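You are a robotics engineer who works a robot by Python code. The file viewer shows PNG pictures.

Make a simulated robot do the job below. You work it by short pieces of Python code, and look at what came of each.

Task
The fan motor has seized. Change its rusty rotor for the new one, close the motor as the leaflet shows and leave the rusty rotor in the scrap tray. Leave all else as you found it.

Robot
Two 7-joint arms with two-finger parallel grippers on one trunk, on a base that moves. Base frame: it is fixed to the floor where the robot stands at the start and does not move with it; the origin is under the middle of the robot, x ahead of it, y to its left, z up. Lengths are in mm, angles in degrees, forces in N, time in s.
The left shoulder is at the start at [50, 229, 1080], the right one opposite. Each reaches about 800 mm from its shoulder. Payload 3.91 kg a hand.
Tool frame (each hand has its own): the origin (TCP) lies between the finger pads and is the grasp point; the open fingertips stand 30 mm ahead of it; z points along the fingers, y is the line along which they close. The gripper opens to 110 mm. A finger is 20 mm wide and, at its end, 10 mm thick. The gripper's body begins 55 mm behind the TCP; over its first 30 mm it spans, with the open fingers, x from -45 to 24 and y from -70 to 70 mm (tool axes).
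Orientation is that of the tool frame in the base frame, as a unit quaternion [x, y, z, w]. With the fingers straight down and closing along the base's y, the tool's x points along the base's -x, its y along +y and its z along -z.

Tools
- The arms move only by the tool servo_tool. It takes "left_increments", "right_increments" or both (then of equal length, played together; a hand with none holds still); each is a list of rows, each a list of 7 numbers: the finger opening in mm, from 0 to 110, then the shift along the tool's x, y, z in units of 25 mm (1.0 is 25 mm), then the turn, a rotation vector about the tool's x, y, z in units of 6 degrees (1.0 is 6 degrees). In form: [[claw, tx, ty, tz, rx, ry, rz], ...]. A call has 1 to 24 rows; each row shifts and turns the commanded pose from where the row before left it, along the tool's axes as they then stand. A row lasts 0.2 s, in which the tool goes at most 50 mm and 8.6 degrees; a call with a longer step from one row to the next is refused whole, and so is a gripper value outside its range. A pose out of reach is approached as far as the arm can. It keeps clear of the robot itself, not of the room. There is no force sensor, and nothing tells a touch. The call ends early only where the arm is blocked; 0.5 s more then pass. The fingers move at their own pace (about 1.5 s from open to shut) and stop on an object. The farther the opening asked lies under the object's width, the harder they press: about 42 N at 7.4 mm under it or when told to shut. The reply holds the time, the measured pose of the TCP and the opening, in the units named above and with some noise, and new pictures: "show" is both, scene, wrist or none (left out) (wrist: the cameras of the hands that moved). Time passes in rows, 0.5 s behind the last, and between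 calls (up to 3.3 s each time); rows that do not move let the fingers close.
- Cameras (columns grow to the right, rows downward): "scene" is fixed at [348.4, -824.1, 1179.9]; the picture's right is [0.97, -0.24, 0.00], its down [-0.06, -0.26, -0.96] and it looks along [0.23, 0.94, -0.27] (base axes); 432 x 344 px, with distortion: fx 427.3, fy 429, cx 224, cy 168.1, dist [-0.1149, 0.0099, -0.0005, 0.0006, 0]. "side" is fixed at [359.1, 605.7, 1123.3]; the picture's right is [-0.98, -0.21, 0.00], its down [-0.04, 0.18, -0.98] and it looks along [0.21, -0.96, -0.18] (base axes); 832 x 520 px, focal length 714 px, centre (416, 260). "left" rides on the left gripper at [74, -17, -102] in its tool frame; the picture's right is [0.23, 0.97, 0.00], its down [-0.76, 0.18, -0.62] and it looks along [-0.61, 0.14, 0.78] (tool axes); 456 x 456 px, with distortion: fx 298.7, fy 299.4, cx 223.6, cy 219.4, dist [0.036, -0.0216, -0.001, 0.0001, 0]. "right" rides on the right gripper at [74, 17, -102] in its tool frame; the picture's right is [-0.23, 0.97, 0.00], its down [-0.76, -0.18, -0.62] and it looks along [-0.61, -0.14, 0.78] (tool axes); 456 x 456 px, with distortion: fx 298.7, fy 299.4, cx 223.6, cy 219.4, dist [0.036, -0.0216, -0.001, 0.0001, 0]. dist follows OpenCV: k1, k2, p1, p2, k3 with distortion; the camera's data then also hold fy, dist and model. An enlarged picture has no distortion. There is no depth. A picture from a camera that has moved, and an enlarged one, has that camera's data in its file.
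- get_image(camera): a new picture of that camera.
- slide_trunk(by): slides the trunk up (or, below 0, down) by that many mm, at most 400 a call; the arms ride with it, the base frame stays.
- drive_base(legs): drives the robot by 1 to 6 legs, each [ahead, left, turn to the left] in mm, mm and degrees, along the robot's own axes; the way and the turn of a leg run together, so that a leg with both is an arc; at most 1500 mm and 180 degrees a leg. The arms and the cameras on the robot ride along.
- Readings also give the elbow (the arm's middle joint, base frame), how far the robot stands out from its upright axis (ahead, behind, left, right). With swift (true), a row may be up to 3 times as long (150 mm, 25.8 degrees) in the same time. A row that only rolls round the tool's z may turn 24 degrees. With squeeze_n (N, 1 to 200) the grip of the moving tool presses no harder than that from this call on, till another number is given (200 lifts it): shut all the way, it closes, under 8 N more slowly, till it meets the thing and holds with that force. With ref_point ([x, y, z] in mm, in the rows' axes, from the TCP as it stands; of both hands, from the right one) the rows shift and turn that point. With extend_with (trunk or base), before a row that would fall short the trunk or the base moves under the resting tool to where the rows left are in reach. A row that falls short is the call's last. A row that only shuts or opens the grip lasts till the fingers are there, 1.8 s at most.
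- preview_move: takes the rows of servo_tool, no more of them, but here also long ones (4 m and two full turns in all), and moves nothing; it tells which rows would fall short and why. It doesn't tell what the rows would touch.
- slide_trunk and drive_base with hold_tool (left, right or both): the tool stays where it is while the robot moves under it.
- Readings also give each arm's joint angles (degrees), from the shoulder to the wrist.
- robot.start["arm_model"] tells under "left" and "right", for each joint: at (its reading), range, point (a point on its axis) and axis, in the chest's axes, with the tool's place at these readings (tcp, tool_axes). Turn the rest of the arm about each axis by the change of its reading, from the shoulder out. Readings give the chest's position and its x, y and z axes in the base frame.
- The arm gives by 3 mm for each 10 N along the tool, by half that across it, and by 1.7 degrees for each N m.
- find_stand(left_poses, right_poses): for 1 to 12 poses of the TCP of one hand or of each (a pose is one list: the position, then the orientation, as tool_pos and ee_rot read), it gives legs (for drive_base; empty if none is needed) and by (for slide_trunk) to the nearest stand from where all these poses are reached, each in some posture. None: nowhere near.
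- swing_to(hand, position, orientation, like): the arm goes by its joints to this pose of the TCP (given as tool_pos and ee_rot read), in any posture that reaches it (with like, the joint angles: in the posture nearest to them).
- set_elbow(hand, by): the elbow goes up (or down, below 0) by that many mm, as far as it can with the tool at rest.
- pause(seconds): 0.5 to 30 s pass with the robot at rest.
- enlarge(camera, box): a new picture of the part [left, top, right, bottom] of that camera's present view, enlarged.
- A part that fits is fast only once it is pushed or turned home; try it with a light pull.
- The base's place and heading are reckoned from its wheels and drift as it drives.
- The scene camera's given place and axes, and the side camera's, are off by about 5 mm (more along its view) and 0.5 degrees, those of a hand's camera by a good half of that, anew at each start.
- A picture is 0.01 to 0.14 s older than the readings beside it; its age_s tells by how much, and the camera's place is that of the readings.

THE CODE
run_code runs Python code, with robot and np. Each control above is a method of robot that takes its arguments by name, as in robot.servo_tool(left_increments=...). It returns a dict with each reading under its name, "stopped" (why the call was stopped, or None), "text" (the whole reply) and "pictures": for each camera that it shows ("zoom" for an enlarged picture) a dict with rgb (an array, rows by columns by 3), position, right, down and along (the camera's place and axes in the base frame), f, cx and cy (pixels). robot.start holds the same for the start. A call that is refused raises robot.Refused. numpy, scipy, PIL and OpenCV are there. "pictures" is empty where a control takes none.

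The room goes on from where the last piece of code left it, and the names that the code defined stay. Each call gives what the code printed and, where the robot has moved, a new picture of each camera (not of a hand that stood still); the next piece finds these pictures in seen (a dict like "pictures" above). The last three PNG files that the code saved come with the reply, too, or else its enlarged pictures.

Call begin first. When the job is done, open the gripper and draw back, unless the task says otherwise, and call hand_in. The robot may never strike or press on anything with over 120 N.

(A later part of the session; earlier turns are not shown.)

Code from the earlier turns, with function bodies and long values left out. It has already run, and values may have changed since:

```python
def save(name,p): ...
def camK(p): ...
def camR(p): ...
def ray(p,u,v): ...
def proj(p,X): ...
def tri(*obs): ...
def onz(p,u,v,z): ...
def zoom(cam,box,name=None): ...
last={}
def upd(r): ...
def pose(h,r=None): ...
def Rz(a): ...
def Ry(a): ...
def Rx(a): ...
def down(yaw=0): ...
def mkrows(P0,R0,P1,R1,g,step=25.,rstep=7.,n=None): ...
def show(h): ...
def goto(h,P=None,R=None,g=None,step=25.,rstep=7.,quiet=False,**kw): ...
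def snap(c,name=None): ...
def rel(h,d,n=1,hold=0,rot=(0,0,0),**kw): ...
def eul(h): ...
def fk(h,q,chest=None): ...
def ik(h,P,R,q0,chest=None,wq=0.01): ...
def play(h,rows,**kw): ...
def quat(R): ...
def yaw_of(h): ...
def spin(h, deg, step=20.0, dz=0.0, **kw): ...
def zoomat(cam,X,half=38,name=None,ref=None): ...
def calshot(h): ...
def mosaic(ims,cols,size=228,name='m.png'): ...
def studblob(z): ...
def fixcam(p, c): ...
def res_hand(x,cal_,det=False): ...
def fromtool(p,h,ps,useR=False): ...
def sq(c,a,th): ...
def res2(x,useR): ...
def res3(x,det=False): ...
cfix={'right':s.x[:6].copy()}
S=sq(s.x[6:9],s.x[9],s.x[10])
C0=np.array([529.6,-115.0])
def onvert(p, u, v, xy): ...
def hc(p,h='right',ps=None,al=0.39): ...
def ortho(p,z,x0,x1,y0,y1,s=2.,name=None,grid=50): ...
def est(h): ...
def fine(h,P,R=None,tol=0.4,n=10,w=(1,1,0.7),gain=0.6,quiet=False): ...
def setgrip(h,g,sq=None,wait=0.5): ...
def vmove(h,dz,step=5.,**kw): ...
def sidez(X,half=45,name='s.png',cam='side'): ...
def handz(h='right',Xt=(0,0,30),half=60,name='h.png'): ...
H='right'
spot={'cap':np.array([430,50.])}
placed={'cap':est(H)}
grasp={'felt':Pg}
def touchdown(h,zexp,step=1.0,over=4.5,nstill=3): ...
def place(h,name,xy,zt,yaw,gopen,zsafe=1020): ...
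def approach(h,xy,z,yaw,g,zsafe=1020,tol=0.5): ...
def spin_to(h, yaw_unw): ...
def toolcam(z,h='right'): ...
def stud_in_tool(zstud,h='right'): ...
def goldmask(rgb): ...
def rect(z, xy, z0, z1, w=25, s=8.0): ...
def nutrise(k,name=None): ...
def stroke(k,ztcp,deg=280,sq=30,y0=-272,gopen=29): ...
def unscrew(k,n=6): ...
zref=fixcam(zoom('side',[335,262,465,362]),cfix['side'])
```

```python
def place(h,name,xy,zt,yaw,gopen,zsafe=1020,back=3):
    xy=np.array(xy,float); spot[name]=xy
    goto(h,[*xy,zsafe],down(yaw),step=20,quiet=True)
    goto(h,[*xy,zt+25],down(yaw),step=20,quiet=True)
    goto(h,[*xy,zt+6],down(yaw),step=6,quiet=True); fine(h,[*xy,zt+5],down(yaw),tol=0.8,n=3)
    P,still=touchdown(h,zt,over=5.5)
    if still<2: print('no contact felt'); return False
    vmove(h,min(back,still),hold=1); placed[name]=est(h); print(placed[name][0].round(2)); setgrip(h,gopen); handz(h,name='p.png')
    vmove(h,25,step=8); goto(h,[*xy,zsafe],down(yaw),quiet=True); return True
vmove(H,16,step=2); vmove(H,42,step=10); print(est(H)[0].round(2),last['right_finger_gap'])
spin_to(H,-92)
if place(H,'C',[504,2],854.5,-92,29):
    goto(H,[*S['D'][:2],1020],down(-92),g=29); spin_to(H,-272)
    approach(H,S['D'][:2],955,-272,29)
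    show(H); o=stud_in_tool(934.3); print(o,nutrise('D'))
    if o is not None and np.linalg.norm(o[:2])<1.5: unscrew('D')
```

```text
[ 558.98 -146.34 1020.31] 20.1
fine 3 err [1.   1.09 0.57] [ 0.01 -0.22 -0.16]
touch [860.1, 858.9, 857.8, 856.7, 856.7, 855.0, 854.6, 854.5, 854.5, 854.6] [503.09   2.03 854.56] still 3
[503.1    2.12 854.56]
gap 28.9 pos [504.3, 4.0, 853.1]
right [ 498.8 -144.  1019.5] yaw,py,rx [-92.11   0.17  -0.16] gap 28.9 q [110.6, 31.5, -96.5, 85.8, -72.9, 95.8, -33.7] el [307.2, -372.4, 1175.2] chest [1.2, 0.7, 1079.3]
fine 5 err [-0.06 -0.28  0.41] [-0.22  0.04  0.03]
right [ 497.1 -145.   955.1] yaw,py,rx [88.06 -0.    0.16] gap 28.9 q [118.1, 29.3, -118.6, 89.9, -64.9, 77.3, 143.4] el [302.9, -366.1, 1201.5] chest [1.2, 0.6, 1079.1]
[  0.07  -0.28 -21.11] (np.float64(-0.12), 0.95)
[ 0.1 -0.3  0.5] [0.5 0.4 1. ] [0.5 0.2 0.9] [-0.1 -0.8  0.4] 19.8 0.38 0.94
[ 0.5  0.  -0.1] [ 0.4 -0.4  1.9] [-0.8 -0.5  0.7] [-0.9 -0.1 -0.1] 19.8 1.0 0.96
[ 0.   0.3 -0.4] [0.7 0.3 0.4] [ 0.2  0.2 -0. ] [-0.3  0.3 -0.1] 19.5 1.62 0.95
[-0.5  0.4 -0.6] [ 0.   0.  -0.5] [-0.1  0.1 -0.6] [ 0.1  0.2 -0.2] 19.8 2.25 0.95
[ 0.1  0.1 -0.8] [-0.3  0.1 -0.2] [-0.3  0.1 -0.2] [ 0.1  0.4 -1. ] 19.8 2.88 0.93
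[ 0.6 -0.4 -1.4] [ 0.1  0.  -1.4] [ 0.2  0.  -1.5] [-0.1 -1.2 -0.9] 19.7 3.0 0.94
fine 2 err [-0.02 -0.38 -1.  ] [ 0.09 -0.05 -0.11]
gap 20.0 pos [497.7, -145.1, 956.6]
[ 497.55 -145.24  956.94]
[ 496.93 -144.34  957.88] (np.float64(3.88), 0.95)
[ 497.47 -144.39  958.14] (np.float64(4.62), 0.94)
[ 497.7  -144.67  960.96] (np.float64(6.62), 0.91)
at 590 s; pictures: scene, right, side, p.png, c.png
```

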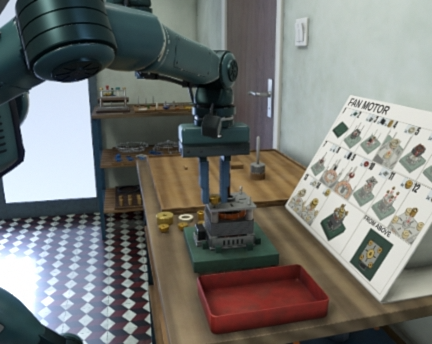

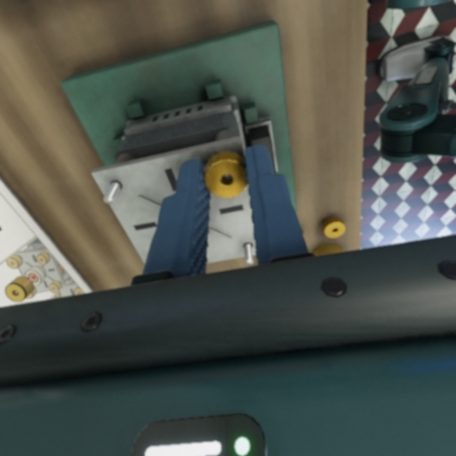

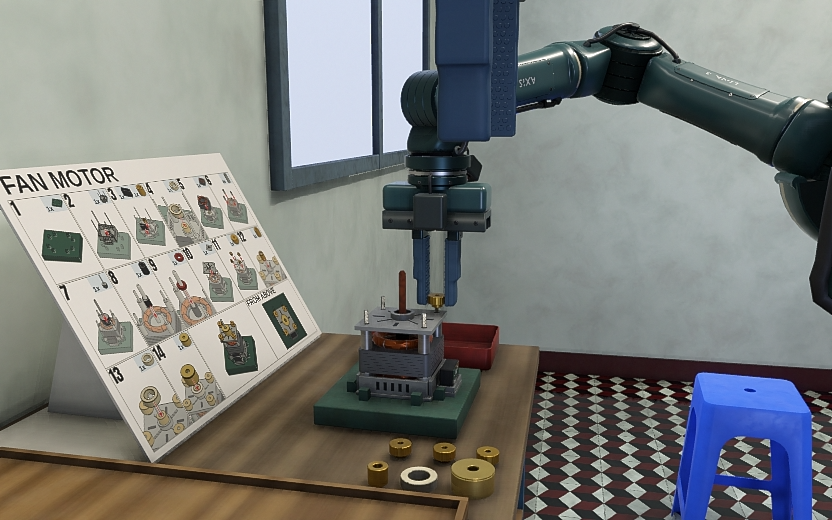

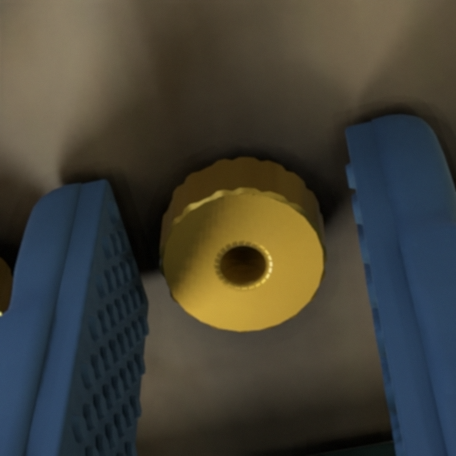

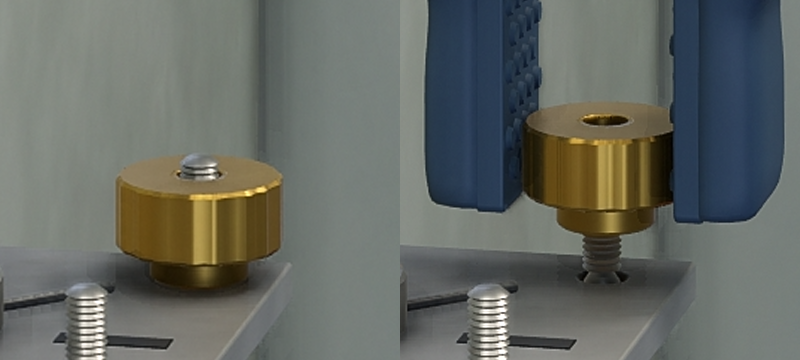

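```python
vmove(H,16,step=2); vmove(H,42,step=10); print(est(H)[0].round(2),last['right_finger_gap'])
spin_to(H,-92)
if place(H,'D',[546,2],853.2,-92,29):
    spin_to(H,-2); goto(H,[450,110,1000],down(-2),g=100); upd(robot.pause(seconds=1.5))
    p=hc(snap('right')); ortho(p,832,400,620,-30,250,3,'a.png',grid=20)
    print(robot.preview_move(right_increments=mkrows(*pose(H),[484,162,1000],down(-2),100,n=2)+[[100,0,0,6,0,0,0]])['text'])
```

```text
[ 497.64 -144.25 1019.25] 20.0
fine 3 err [-0.35  0.93  0.02] [-0.01 -0.26 -0.31]
touch [858.2, 856.5, 856.4, 855.6, 854.1, 853.3, 852.9, 853.7, 853.7, 853.7] [546.63   2.14 853.74] still 3
[546.67   2.1  853.73]
gap 29.2 pos [545.4, 2.2, 850.9]
right [ 451.1  111.2 1001.3] yaw,py,rx [-2.29  0.   -0.23] gap 100.1 q [104.4, -7.7, -88.9, 64.5, -76.7, 95.5, -104.7] el [345.3, -169.9, 1159.0] chest [0.6, 0.0, 1081.1]
every row is in reach
at 616 s; pictures: scene, right, side, p.png, a.png
```

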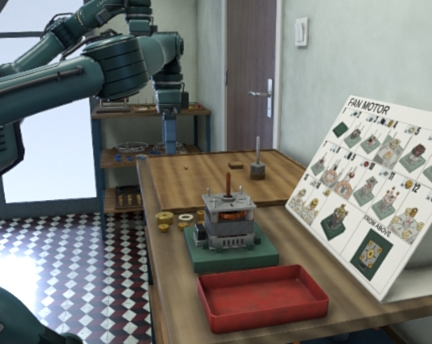

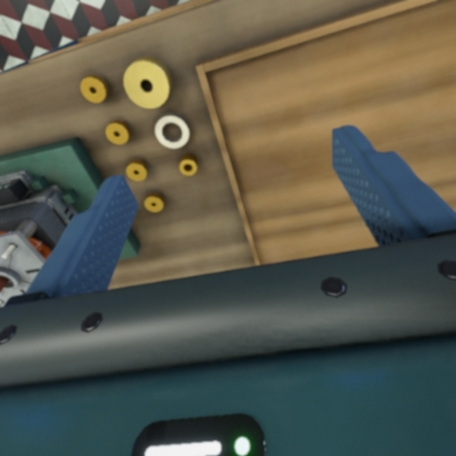

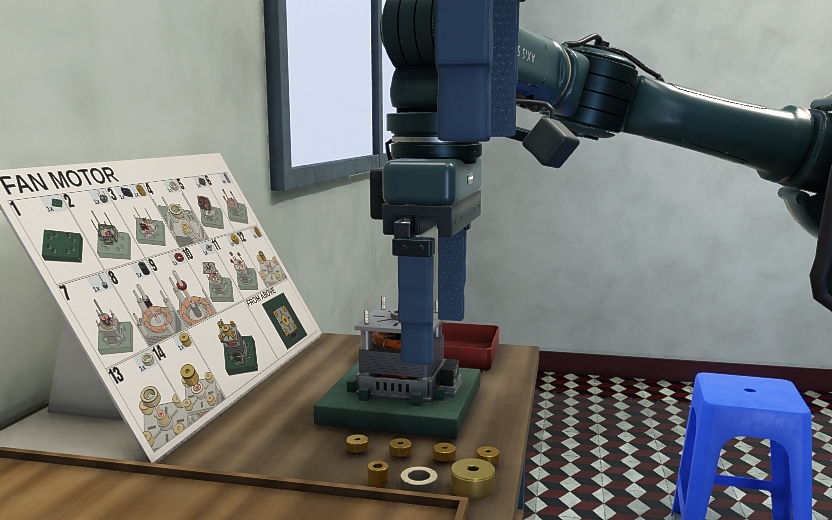

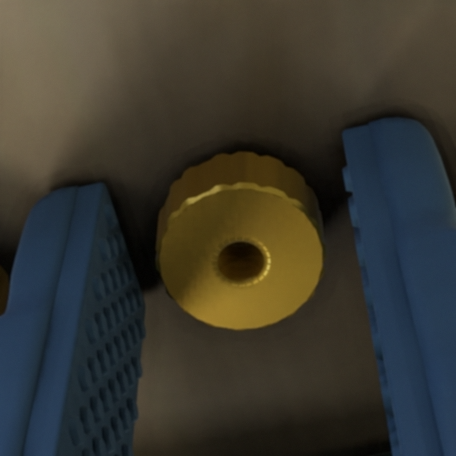

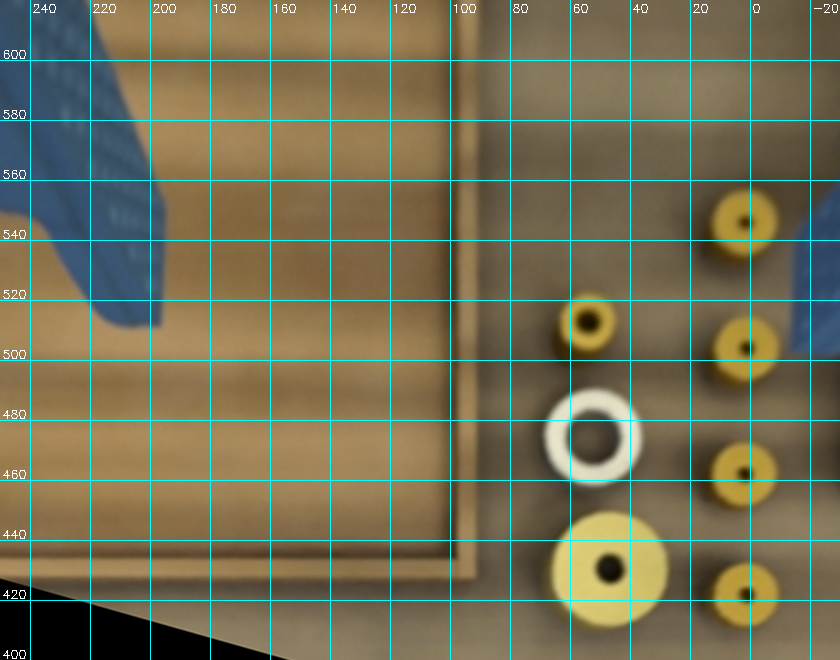

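```python
goto(H,[480,0,1020],down(-2),quiet=True)
goto('left',[330,310,1140],down(20))
approach(H,C0,946.2,-2,92)
show(H); z=sidez([*C0,925],half=50); handz(half=110);
```

```text
left [ 331.2  312.6 1141.1] yaw,py,rx [19.81 -0.23  0.04] gap 109.8 q [147.7, 64.8, -109.5, 109.7, -55.8, 112.7, -112.4] el [135.2, 501.4, 1201.9] chest [-0.5, -0.3, 1079.4]
fine 7 err [ 0.09 -0.05 -0.62] [ 0.26  0.11 -0.05]
right [ 529.9 -115.1  945.8] yaw,py,rx [-1.72  0.   -0.23] gap 91.7 q [97.7, 25.4, -91.8, 79.1, -83.6, 93.1, -124.4] el [337.5, -346.1, 1120.8] chest [-0.4, -0.2, 1079.4]
at 630 s; pictures: scene, right, left, side, s.png, h.png
```

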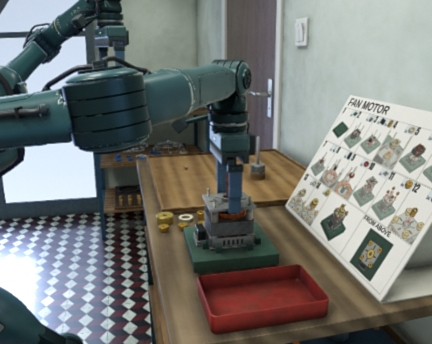

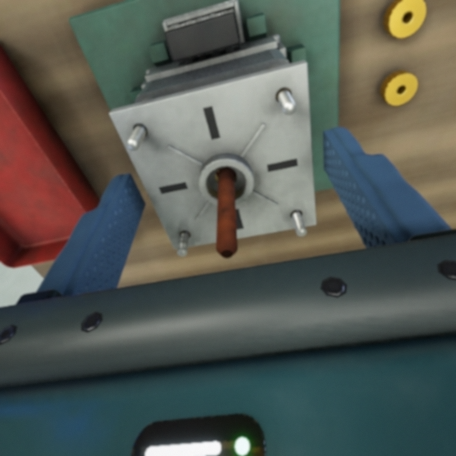

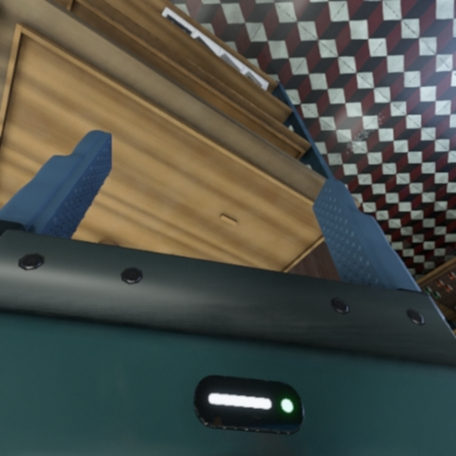

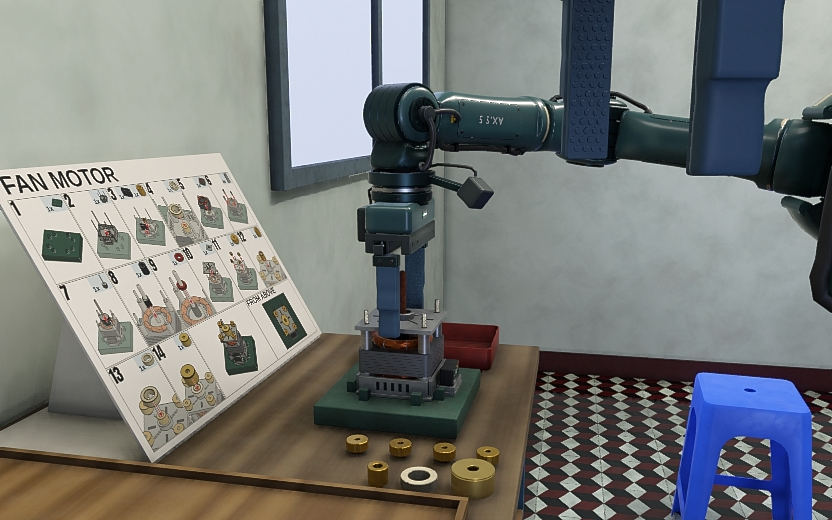

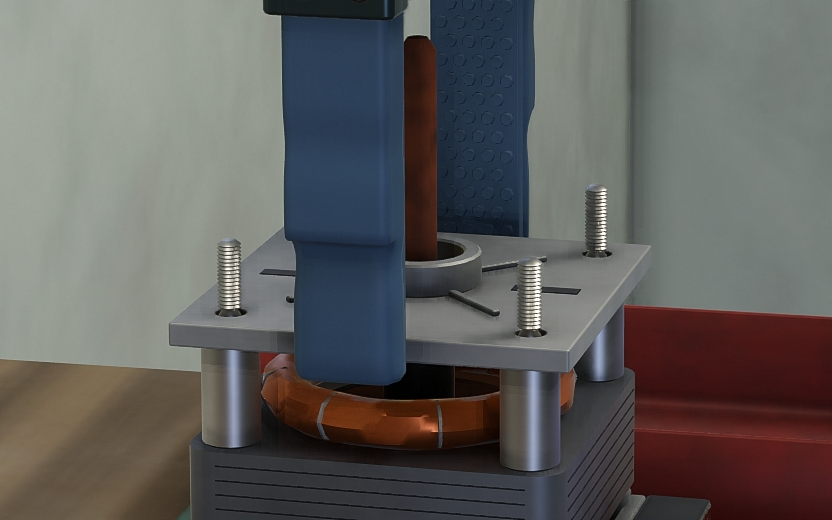

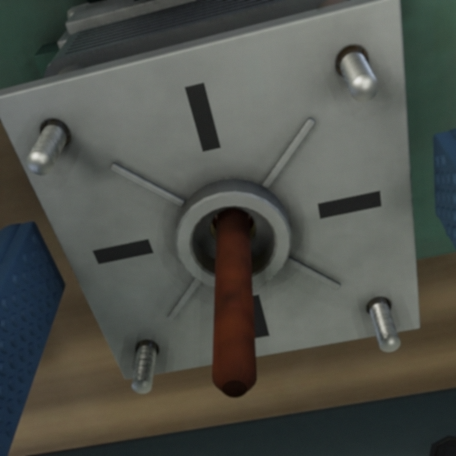

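```python
setgrip(H,0,sq=30,wait=1); Pg,Rg=est(H); print(Pg.round(2),eul(H)); grasp['plate']=Pg
zplate0=handz(half=110,name='a.png'); sidez([*C0,925],half=50,name='b.png')
for i in range(3):
    vmove(H,2,step=1,hold=1); print(est(H)[0].round(2),last['right_finger_gap'])
z=sidez([*C0,925],half=50);
```

```text
gap 81.3 pos [529.9, -115.1, 945.9]
[ 529.69 -115.05  945.68] [-1.72  0.   -0.23]
[ 528.74 -116.38  947.88] 81.3
[ 529.49 -115.76  950.35] 81.3
[ 530.   -116.01  951.02] 81.3
at 634 s; pictures: scene, right, side, a.png, b.png, s.png
```

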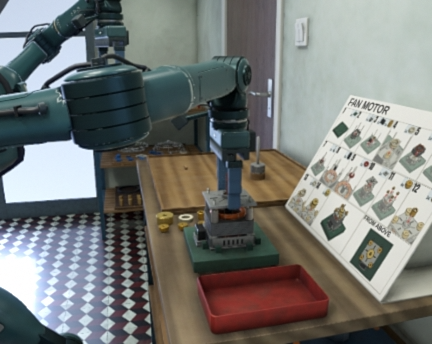

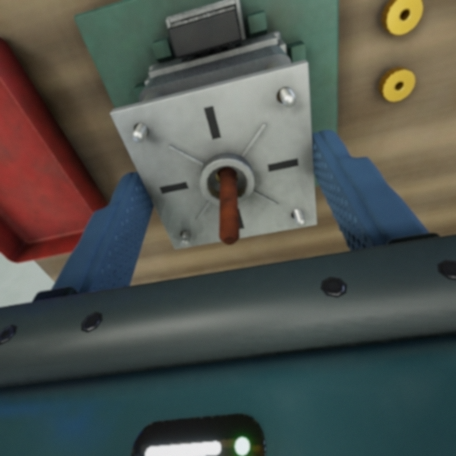

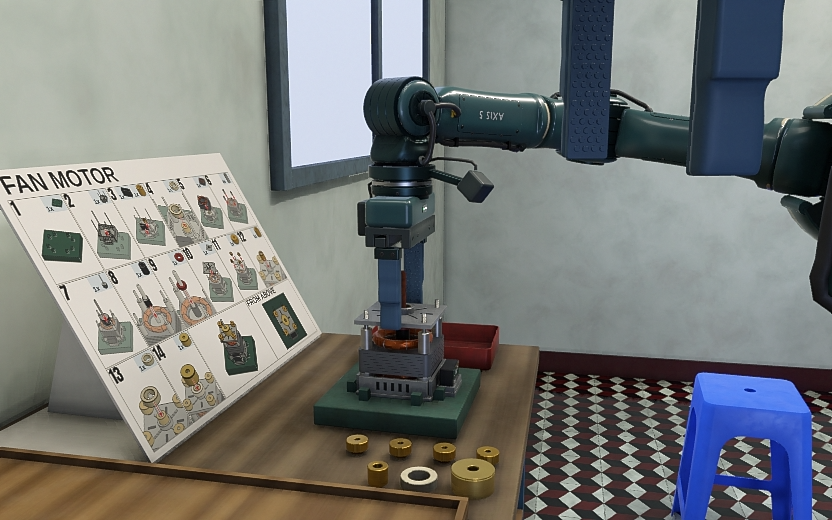

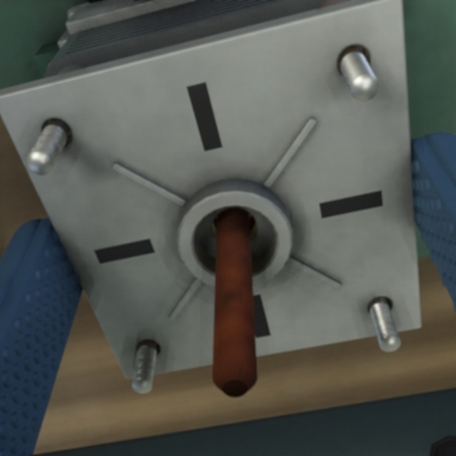

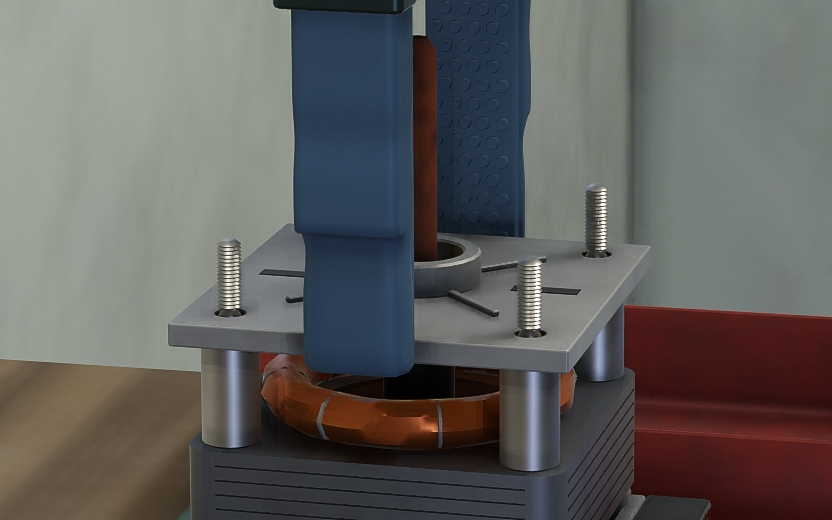

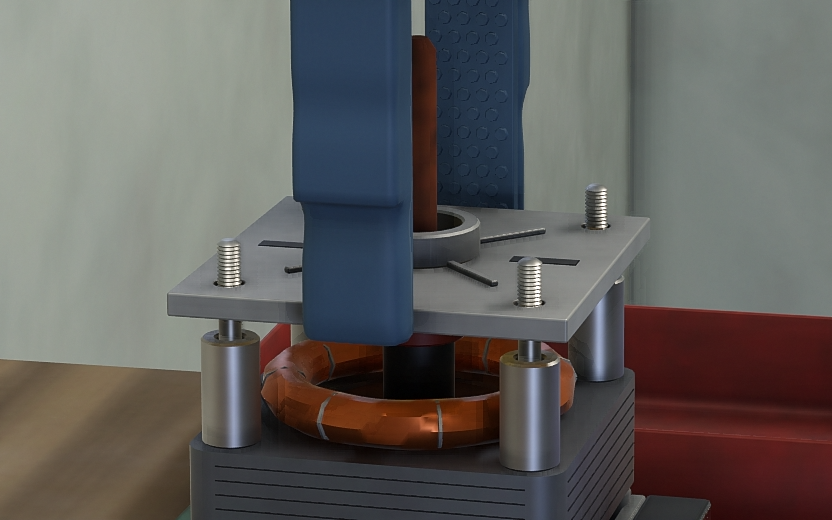

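```python
vmove(H,18,step=2); print(est(H)[0].round(2)); sidez([*C0,925],half=50,name='a.png')
vmove(H,55,step=3); print(est(H)[0].round(2),last['right_finger_gap']); zs=sidez([*C0,935],half=60,name='b.png'); handz(half=110);
```

```text
[ 529.71 -116.03  970.71]
[ 529.89 -115.63 1025.63] 81.3
at 640 s; pictures: scene, right, side, a.png, b.png, h.png
```

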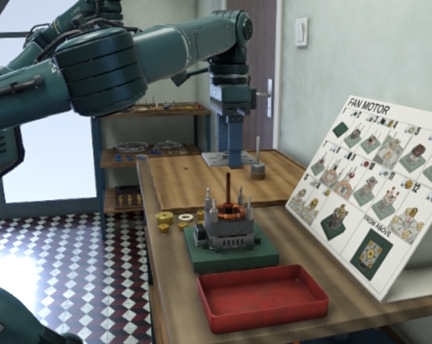

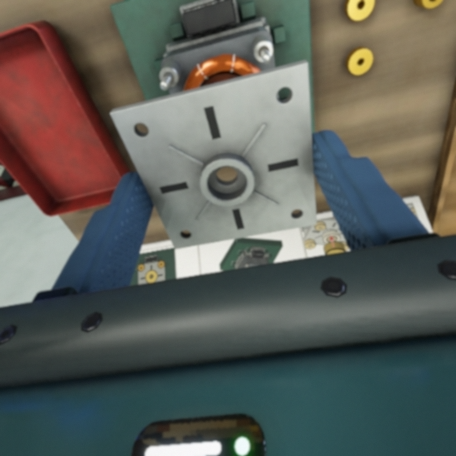

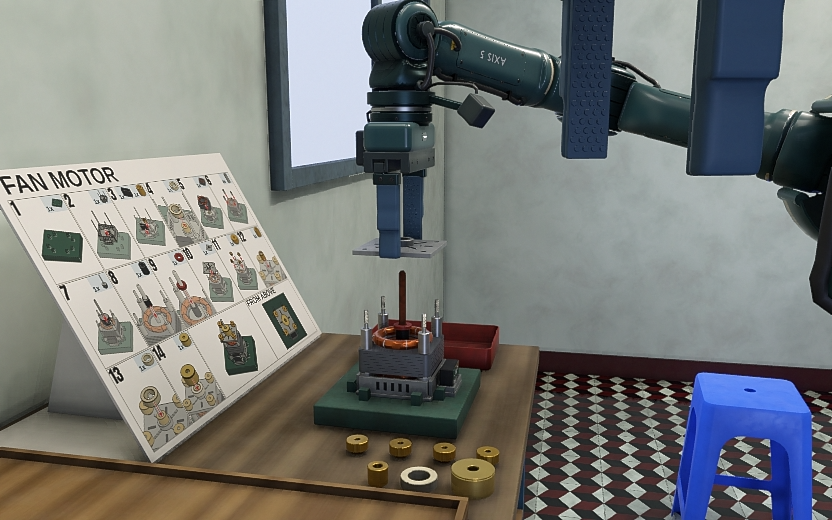

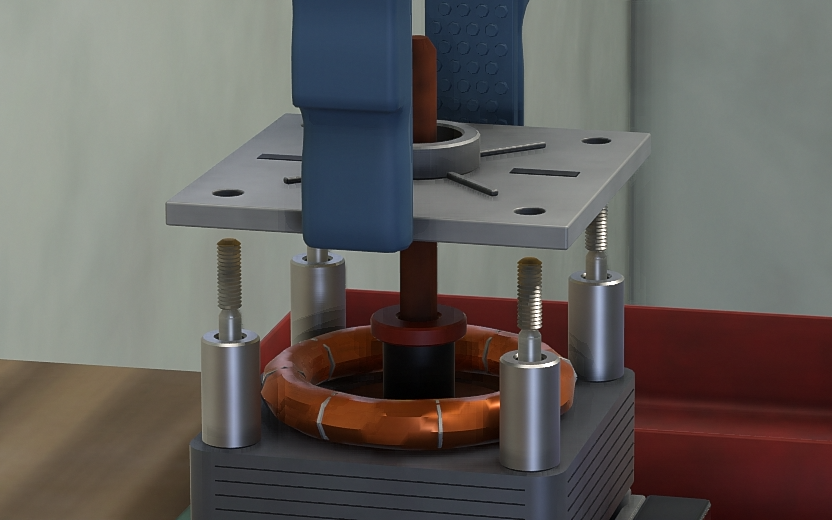

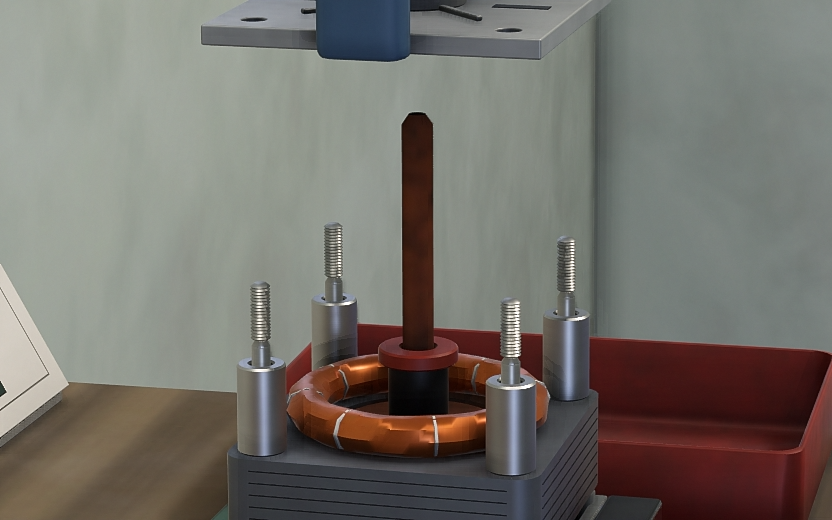

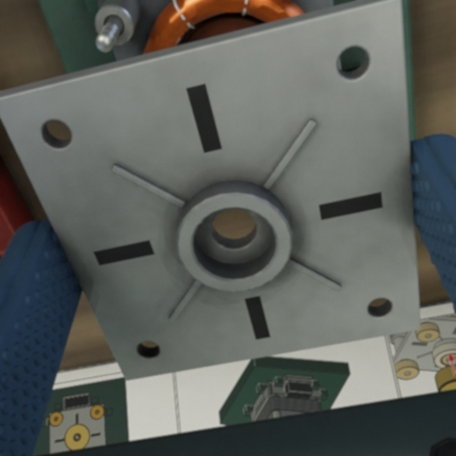

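```python
print(onvert(zs,379,350,C0),onvert(zs,459,350,C0),onvert(zs,379,364,C0),'sleeve',onvert(zs,388,390,C0),onvert(zs,450,390,C0),'coil',onvert(zs,287,405,C0))
spot['plate']=np.array([484,160.])
goto(H,[500,-20,1010],down(-2),step=15,quiet=True)
goto(H,[470,100,950],down(-2),step=15,quiet=True)
goto(H,[*spot['plate'],900],down(-2),step=12)
goto(H,[*spot['plate'],866],down(-2),step=6); fine(H,[*spot['plate'],865],down(-2),tol=1,n=3)
handz(half=150,name='a.png')
```

```text
(-9.29, 912.1) (10.59, 911.96) (-9.31, 908.5) sleeve (-7.12, 901.78) (8.32, 901.66) coil (-32.29, 898.08)
right [480.8 158.6 898.7] yaw,py,rx [-1.72  0.11  0.12] gap 81.3 q [93.6, -20.1, -94.4, 44.4, -83.6, 88.5, -113.8] el [336.0, -105.5, 1094.8] chest [-0.2, -0.3, 1079.5]
right [485.6 158.9 867.7] yaw,py,rx [-2.41  0.   -0.  ] gap 81.3 q [90.1, -21.3, -96.4, 41.7, -85.0, 85.8, -114.8] el [331.8, -99.0, 1077.3] chest [-0.2, -0.3, 1079.5]
fine 3 err [-0.25  0.62  0.16] [ 0.06 -0.01 -0.07]
at 650 s; pictures: scene, right, side, a.png
```

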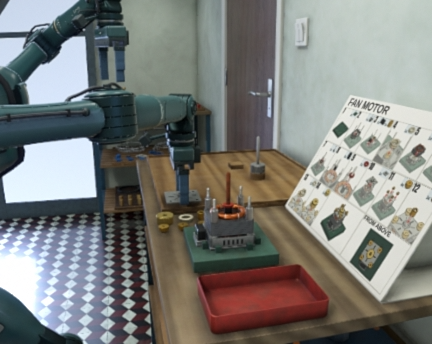

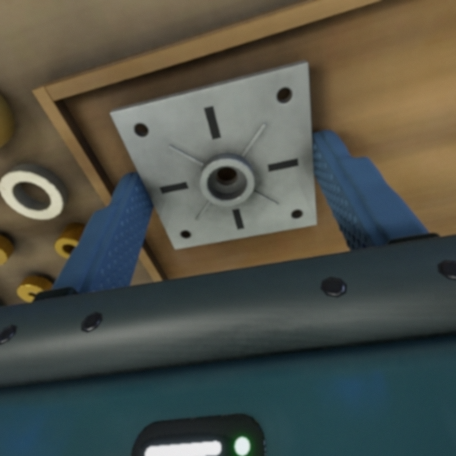

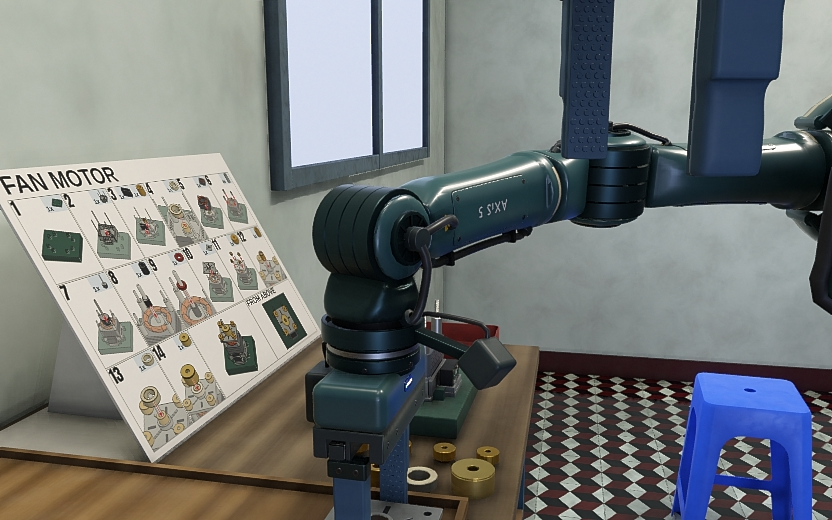

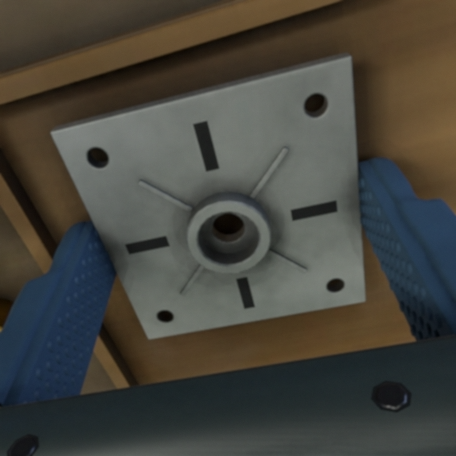

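```python
P,still=touchdown(H,855,over=8); show(H); handz(half=150,name='a.png')
```

```text
touch [865.2, 864.3, 863.3, 862.8, 862.2, 859.8, 859.5, 858.2, 857.9, 857.9, 858.7, 858.7, 858.7, 858.7] [483.9  160.11 858.71] still 5
right [483.2 159.7 858.5] yaw,py,rx [-1.72  0.11  0.  ] gap 81.3 q [89.1, -21.5, -97.0, 41.8, -85.5, 85.0, -115.1] el [331.6, -97.3, 1072.6] chest [0.5, -0.0, 1078.4]
at 657 s; pictures: scene, right, side, a.png
```

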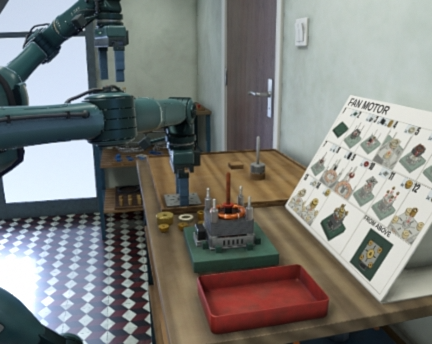

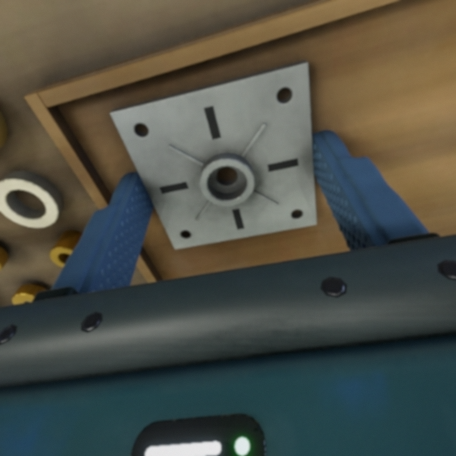

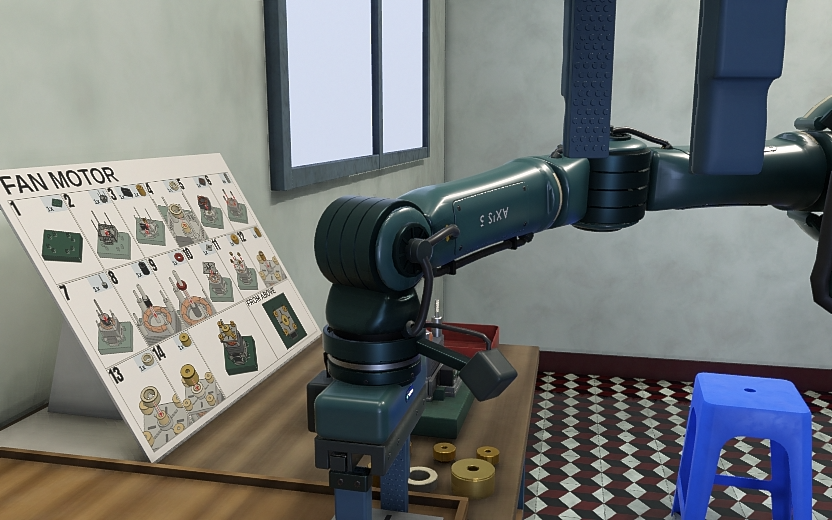

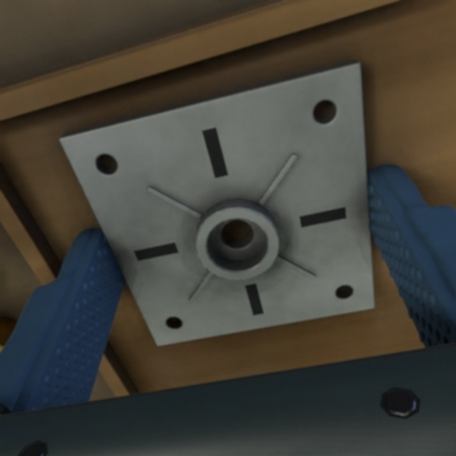

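```python
vmove(H,6,step=2,hold=1); placed['plate']=est(H); print(placed['plate'][0].round(2)); setgrip(H,90); handz(half=150,name='a.png')
vmove(H,30,step=6); goto(H,[470,100,950],down(-2),quiet=True); goto(H,[490,0,1020],down(-2),quiet=True)
goto(H,[C0[0]+15,C0[1],1010],down(-2),g=60); upd(robot.pause(seconds=1))
p=snap(H); z=hc(zoomat(H,[*C0,905],half=70,name='b.png',ref=p)); zs=sidez([*C0,930],half=50,name='c.png')
```

```text
[483.88 160.2  858.74]
gap 90.3 pos [483.2, 159.7, 858.6]
right [ 544.9 -113.4 1010.6] yaw,py,rx [-2.18  0.11  0.  ] gap 60.0 q [103.0, 21.8, -89.4, 70.3, -80.3, 99.1, -128.7] el [338.9, -325.5, 1149.0] chest [-1.0, 1.4, 1081.5]
at 666 s; pictures: scene, right, side, a.png, b.png, c.png
```

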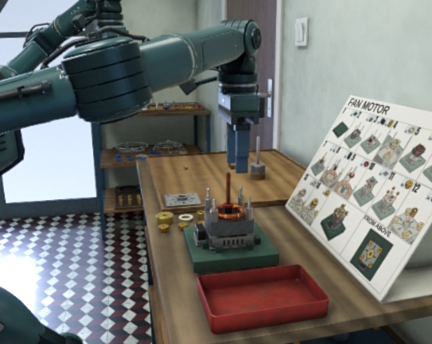

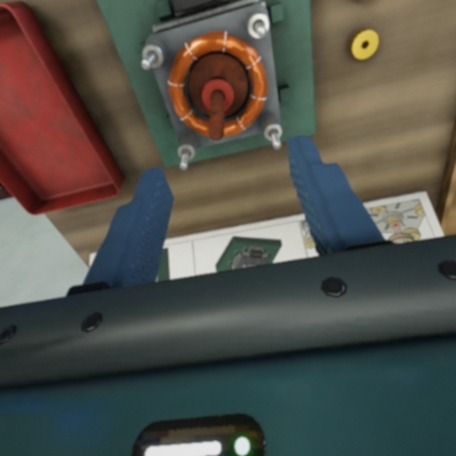

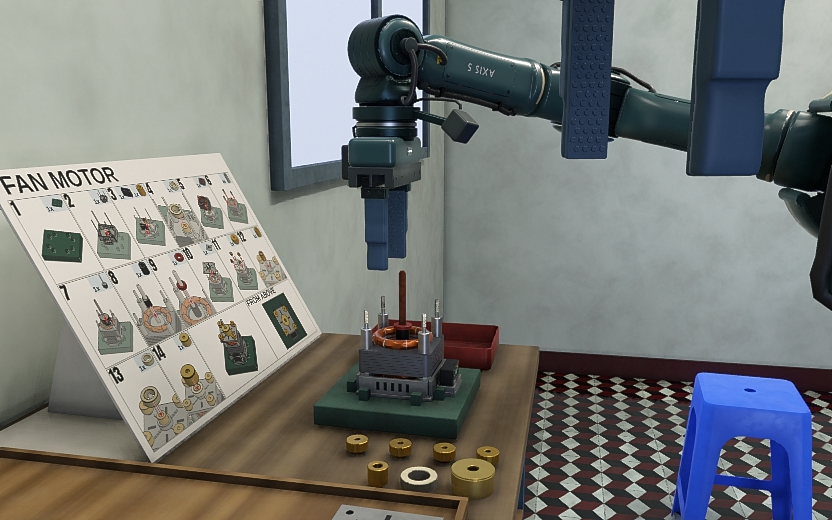

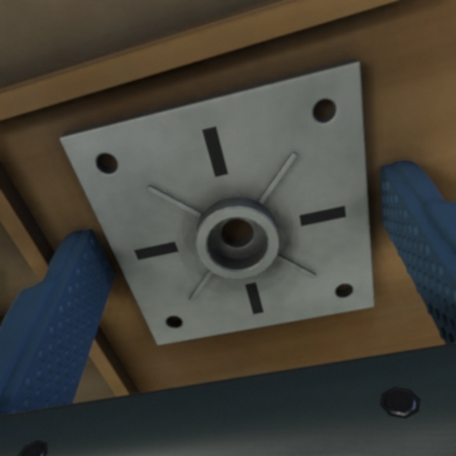

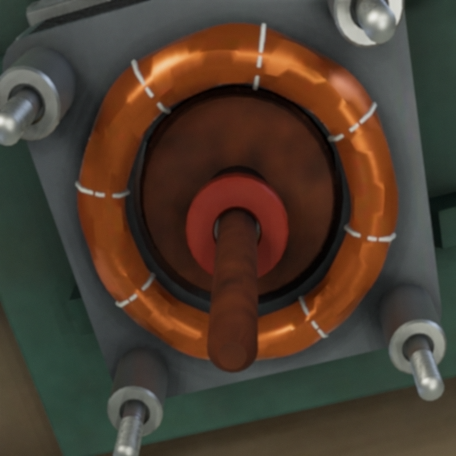

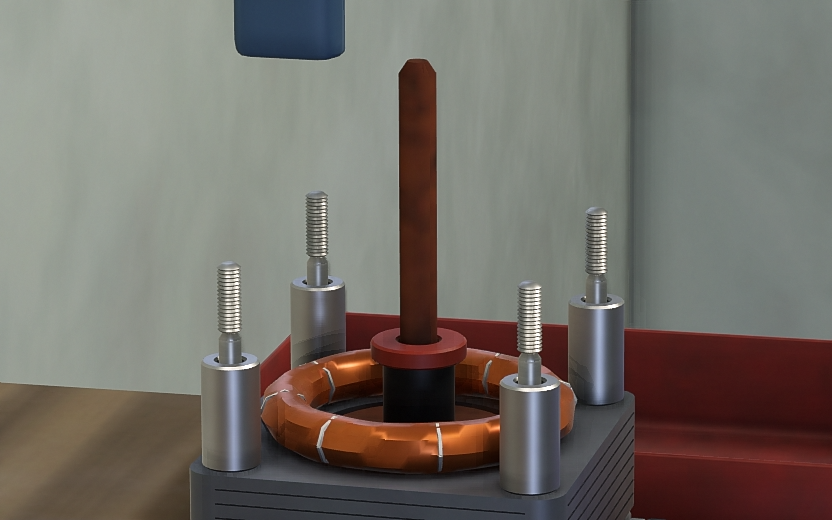

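```python
print(onz(z,238,231,912.2),onz(z,232,352,972)); print(onvert(zs,371,342,C0),onvert(zs,467,344,C0),onvert(zs,371,359,C0),onvert(zs,417,60,C0))
approach(H,C0+[-0.3,0],938.8,-2,30)
show(H); zs=sidez([*C0,920]); handz();
```

```text
[ 529.9 -114.2  912.2] [ 529.7 -114.2  972. ]
(-9.4, 912.55) (10.47, 911.98) (-9.42, 908.9) (0.4, 972.05)
fine 8 err [-0.57 -0.69  0.05] [-0.07 -0.09  0.16]
right [ 528.6 -116.6  939.3] yaw,py,rx [-2.06  0.34  0.01] gap 30.6 q [97.5, 25.6, -92.8, 79.2, -83.1, 91.8, -124.4] el [337.5, -346.0, 1118.8] chest [0.6, 0.5, 1081.5]
at 677 s; pictures: scene, right, side, s.png, h.png
```

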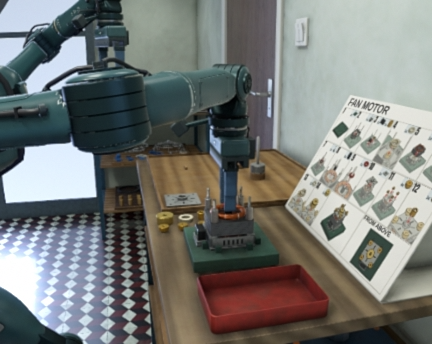

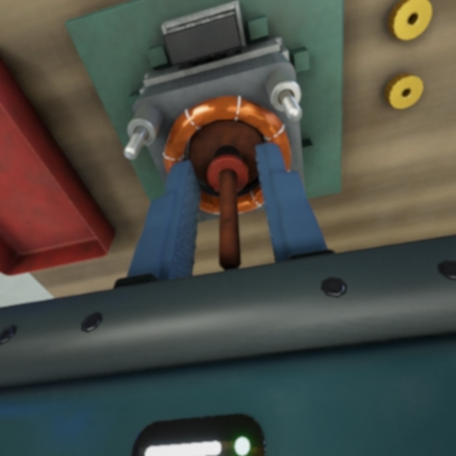

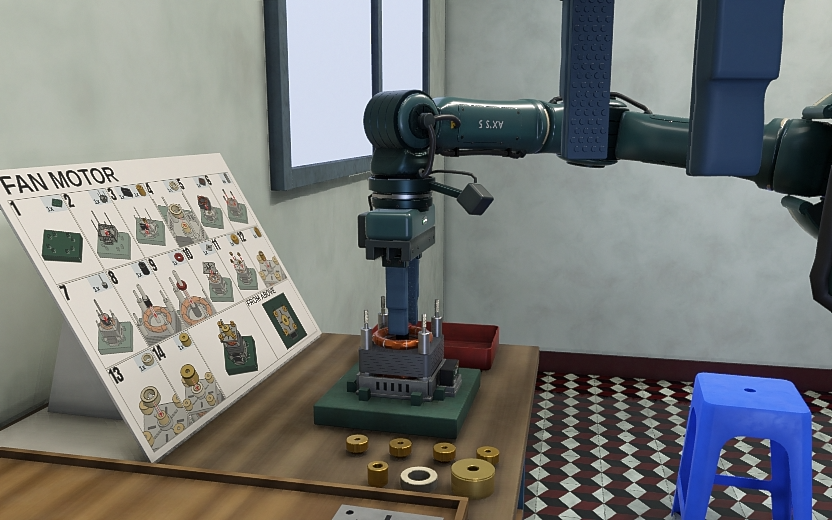

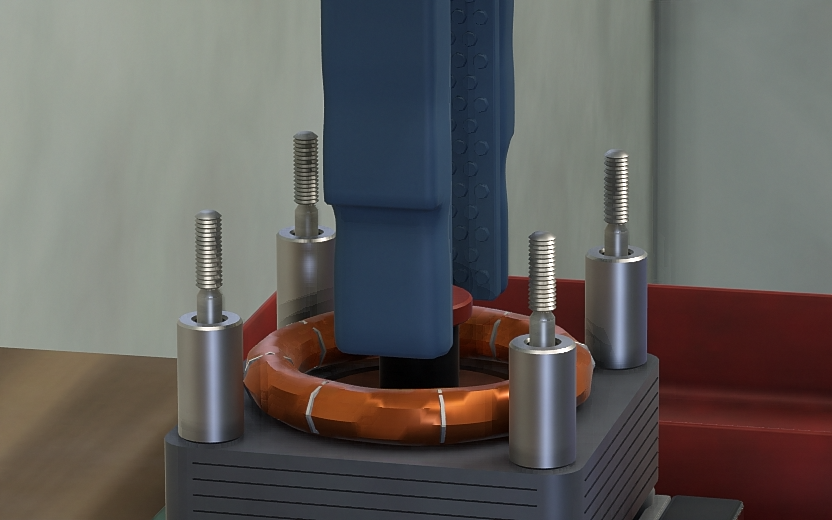

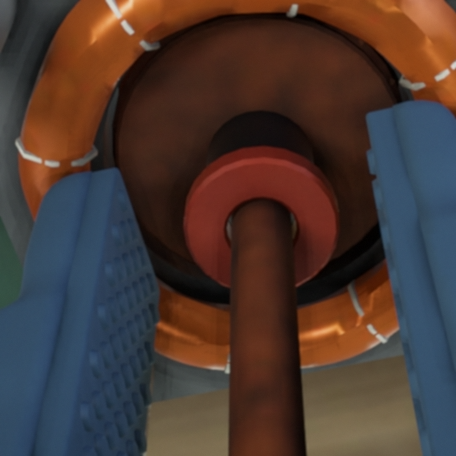

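```python
fine(H,[529.4,-114.8,938.6],down(-2),tol=0.5,n=8,gain=0.4)
setgrip(H,0,sq=12,wait=1); Pg=est(H)[0]; print(Pg.round(2)); grasp['washer']=Pg
vmove(H,10,step=2,hold=1); print(est(H)[0].round(2),last['right_finger_gap']); sidez([*C0,920],name='a.png'); handz();
```

```text
fine 8 err [ 0.12 -1.   -0.58] [ 0.05  0.21 -0.29]
gap 19.1 pos [528.7, -115.7, 938.1]
[ 529.23 -115.53  938.02]
[ 529.74 -112.97  949.2 ] 19.1
at 686 s; pictures: scene, right, side, a.png, h.png
```

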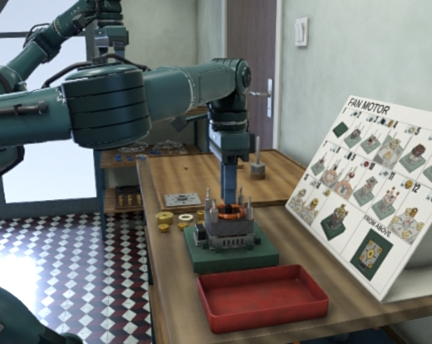

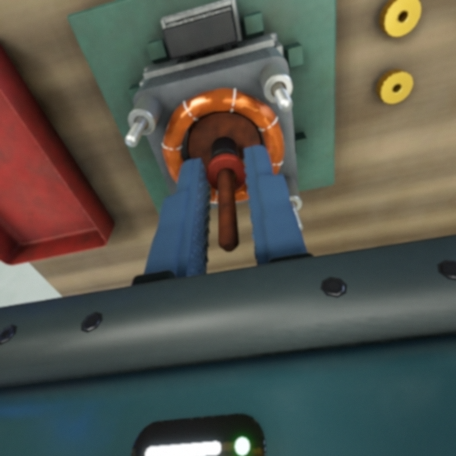

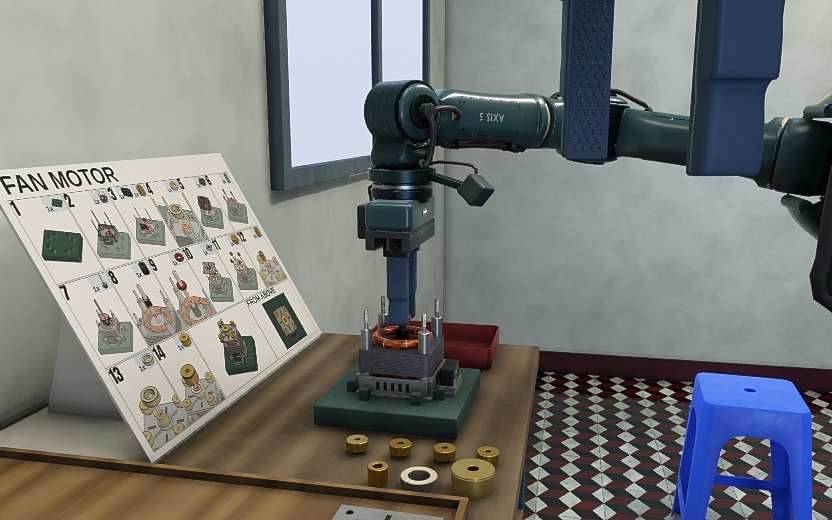

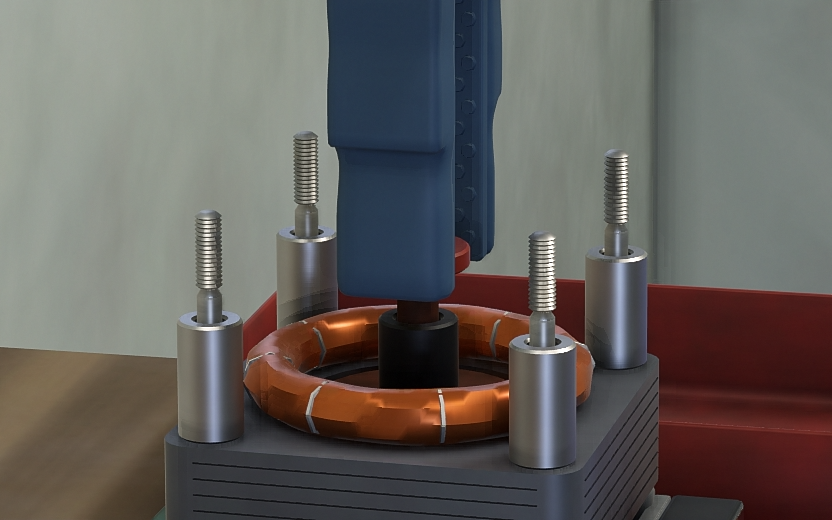

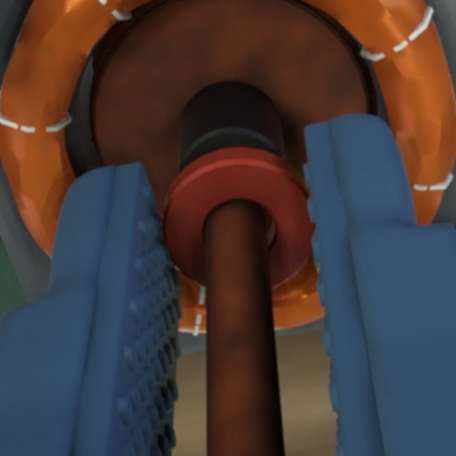

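```python
rel(H,(0,-1.5,4),n=2); print(est(H)[0].round(2))
vmove(H,30,step=3); print(est(H)[0].round(2)); vmove(H,38,step=3); print(est(H)[0].round(2),last['right_finger_gap'])
zs=sidez([*C0,945],half=60,name='a.png'); handz(name='b.png')
```

```text
[ 529.92 -115.02  953.55]
[ 529.22 -115.66  983.76]
[ 529.07 -116.85 1020.15] 19.1
at 692 s; pictures: scene, right, side, a.png, b.png
```

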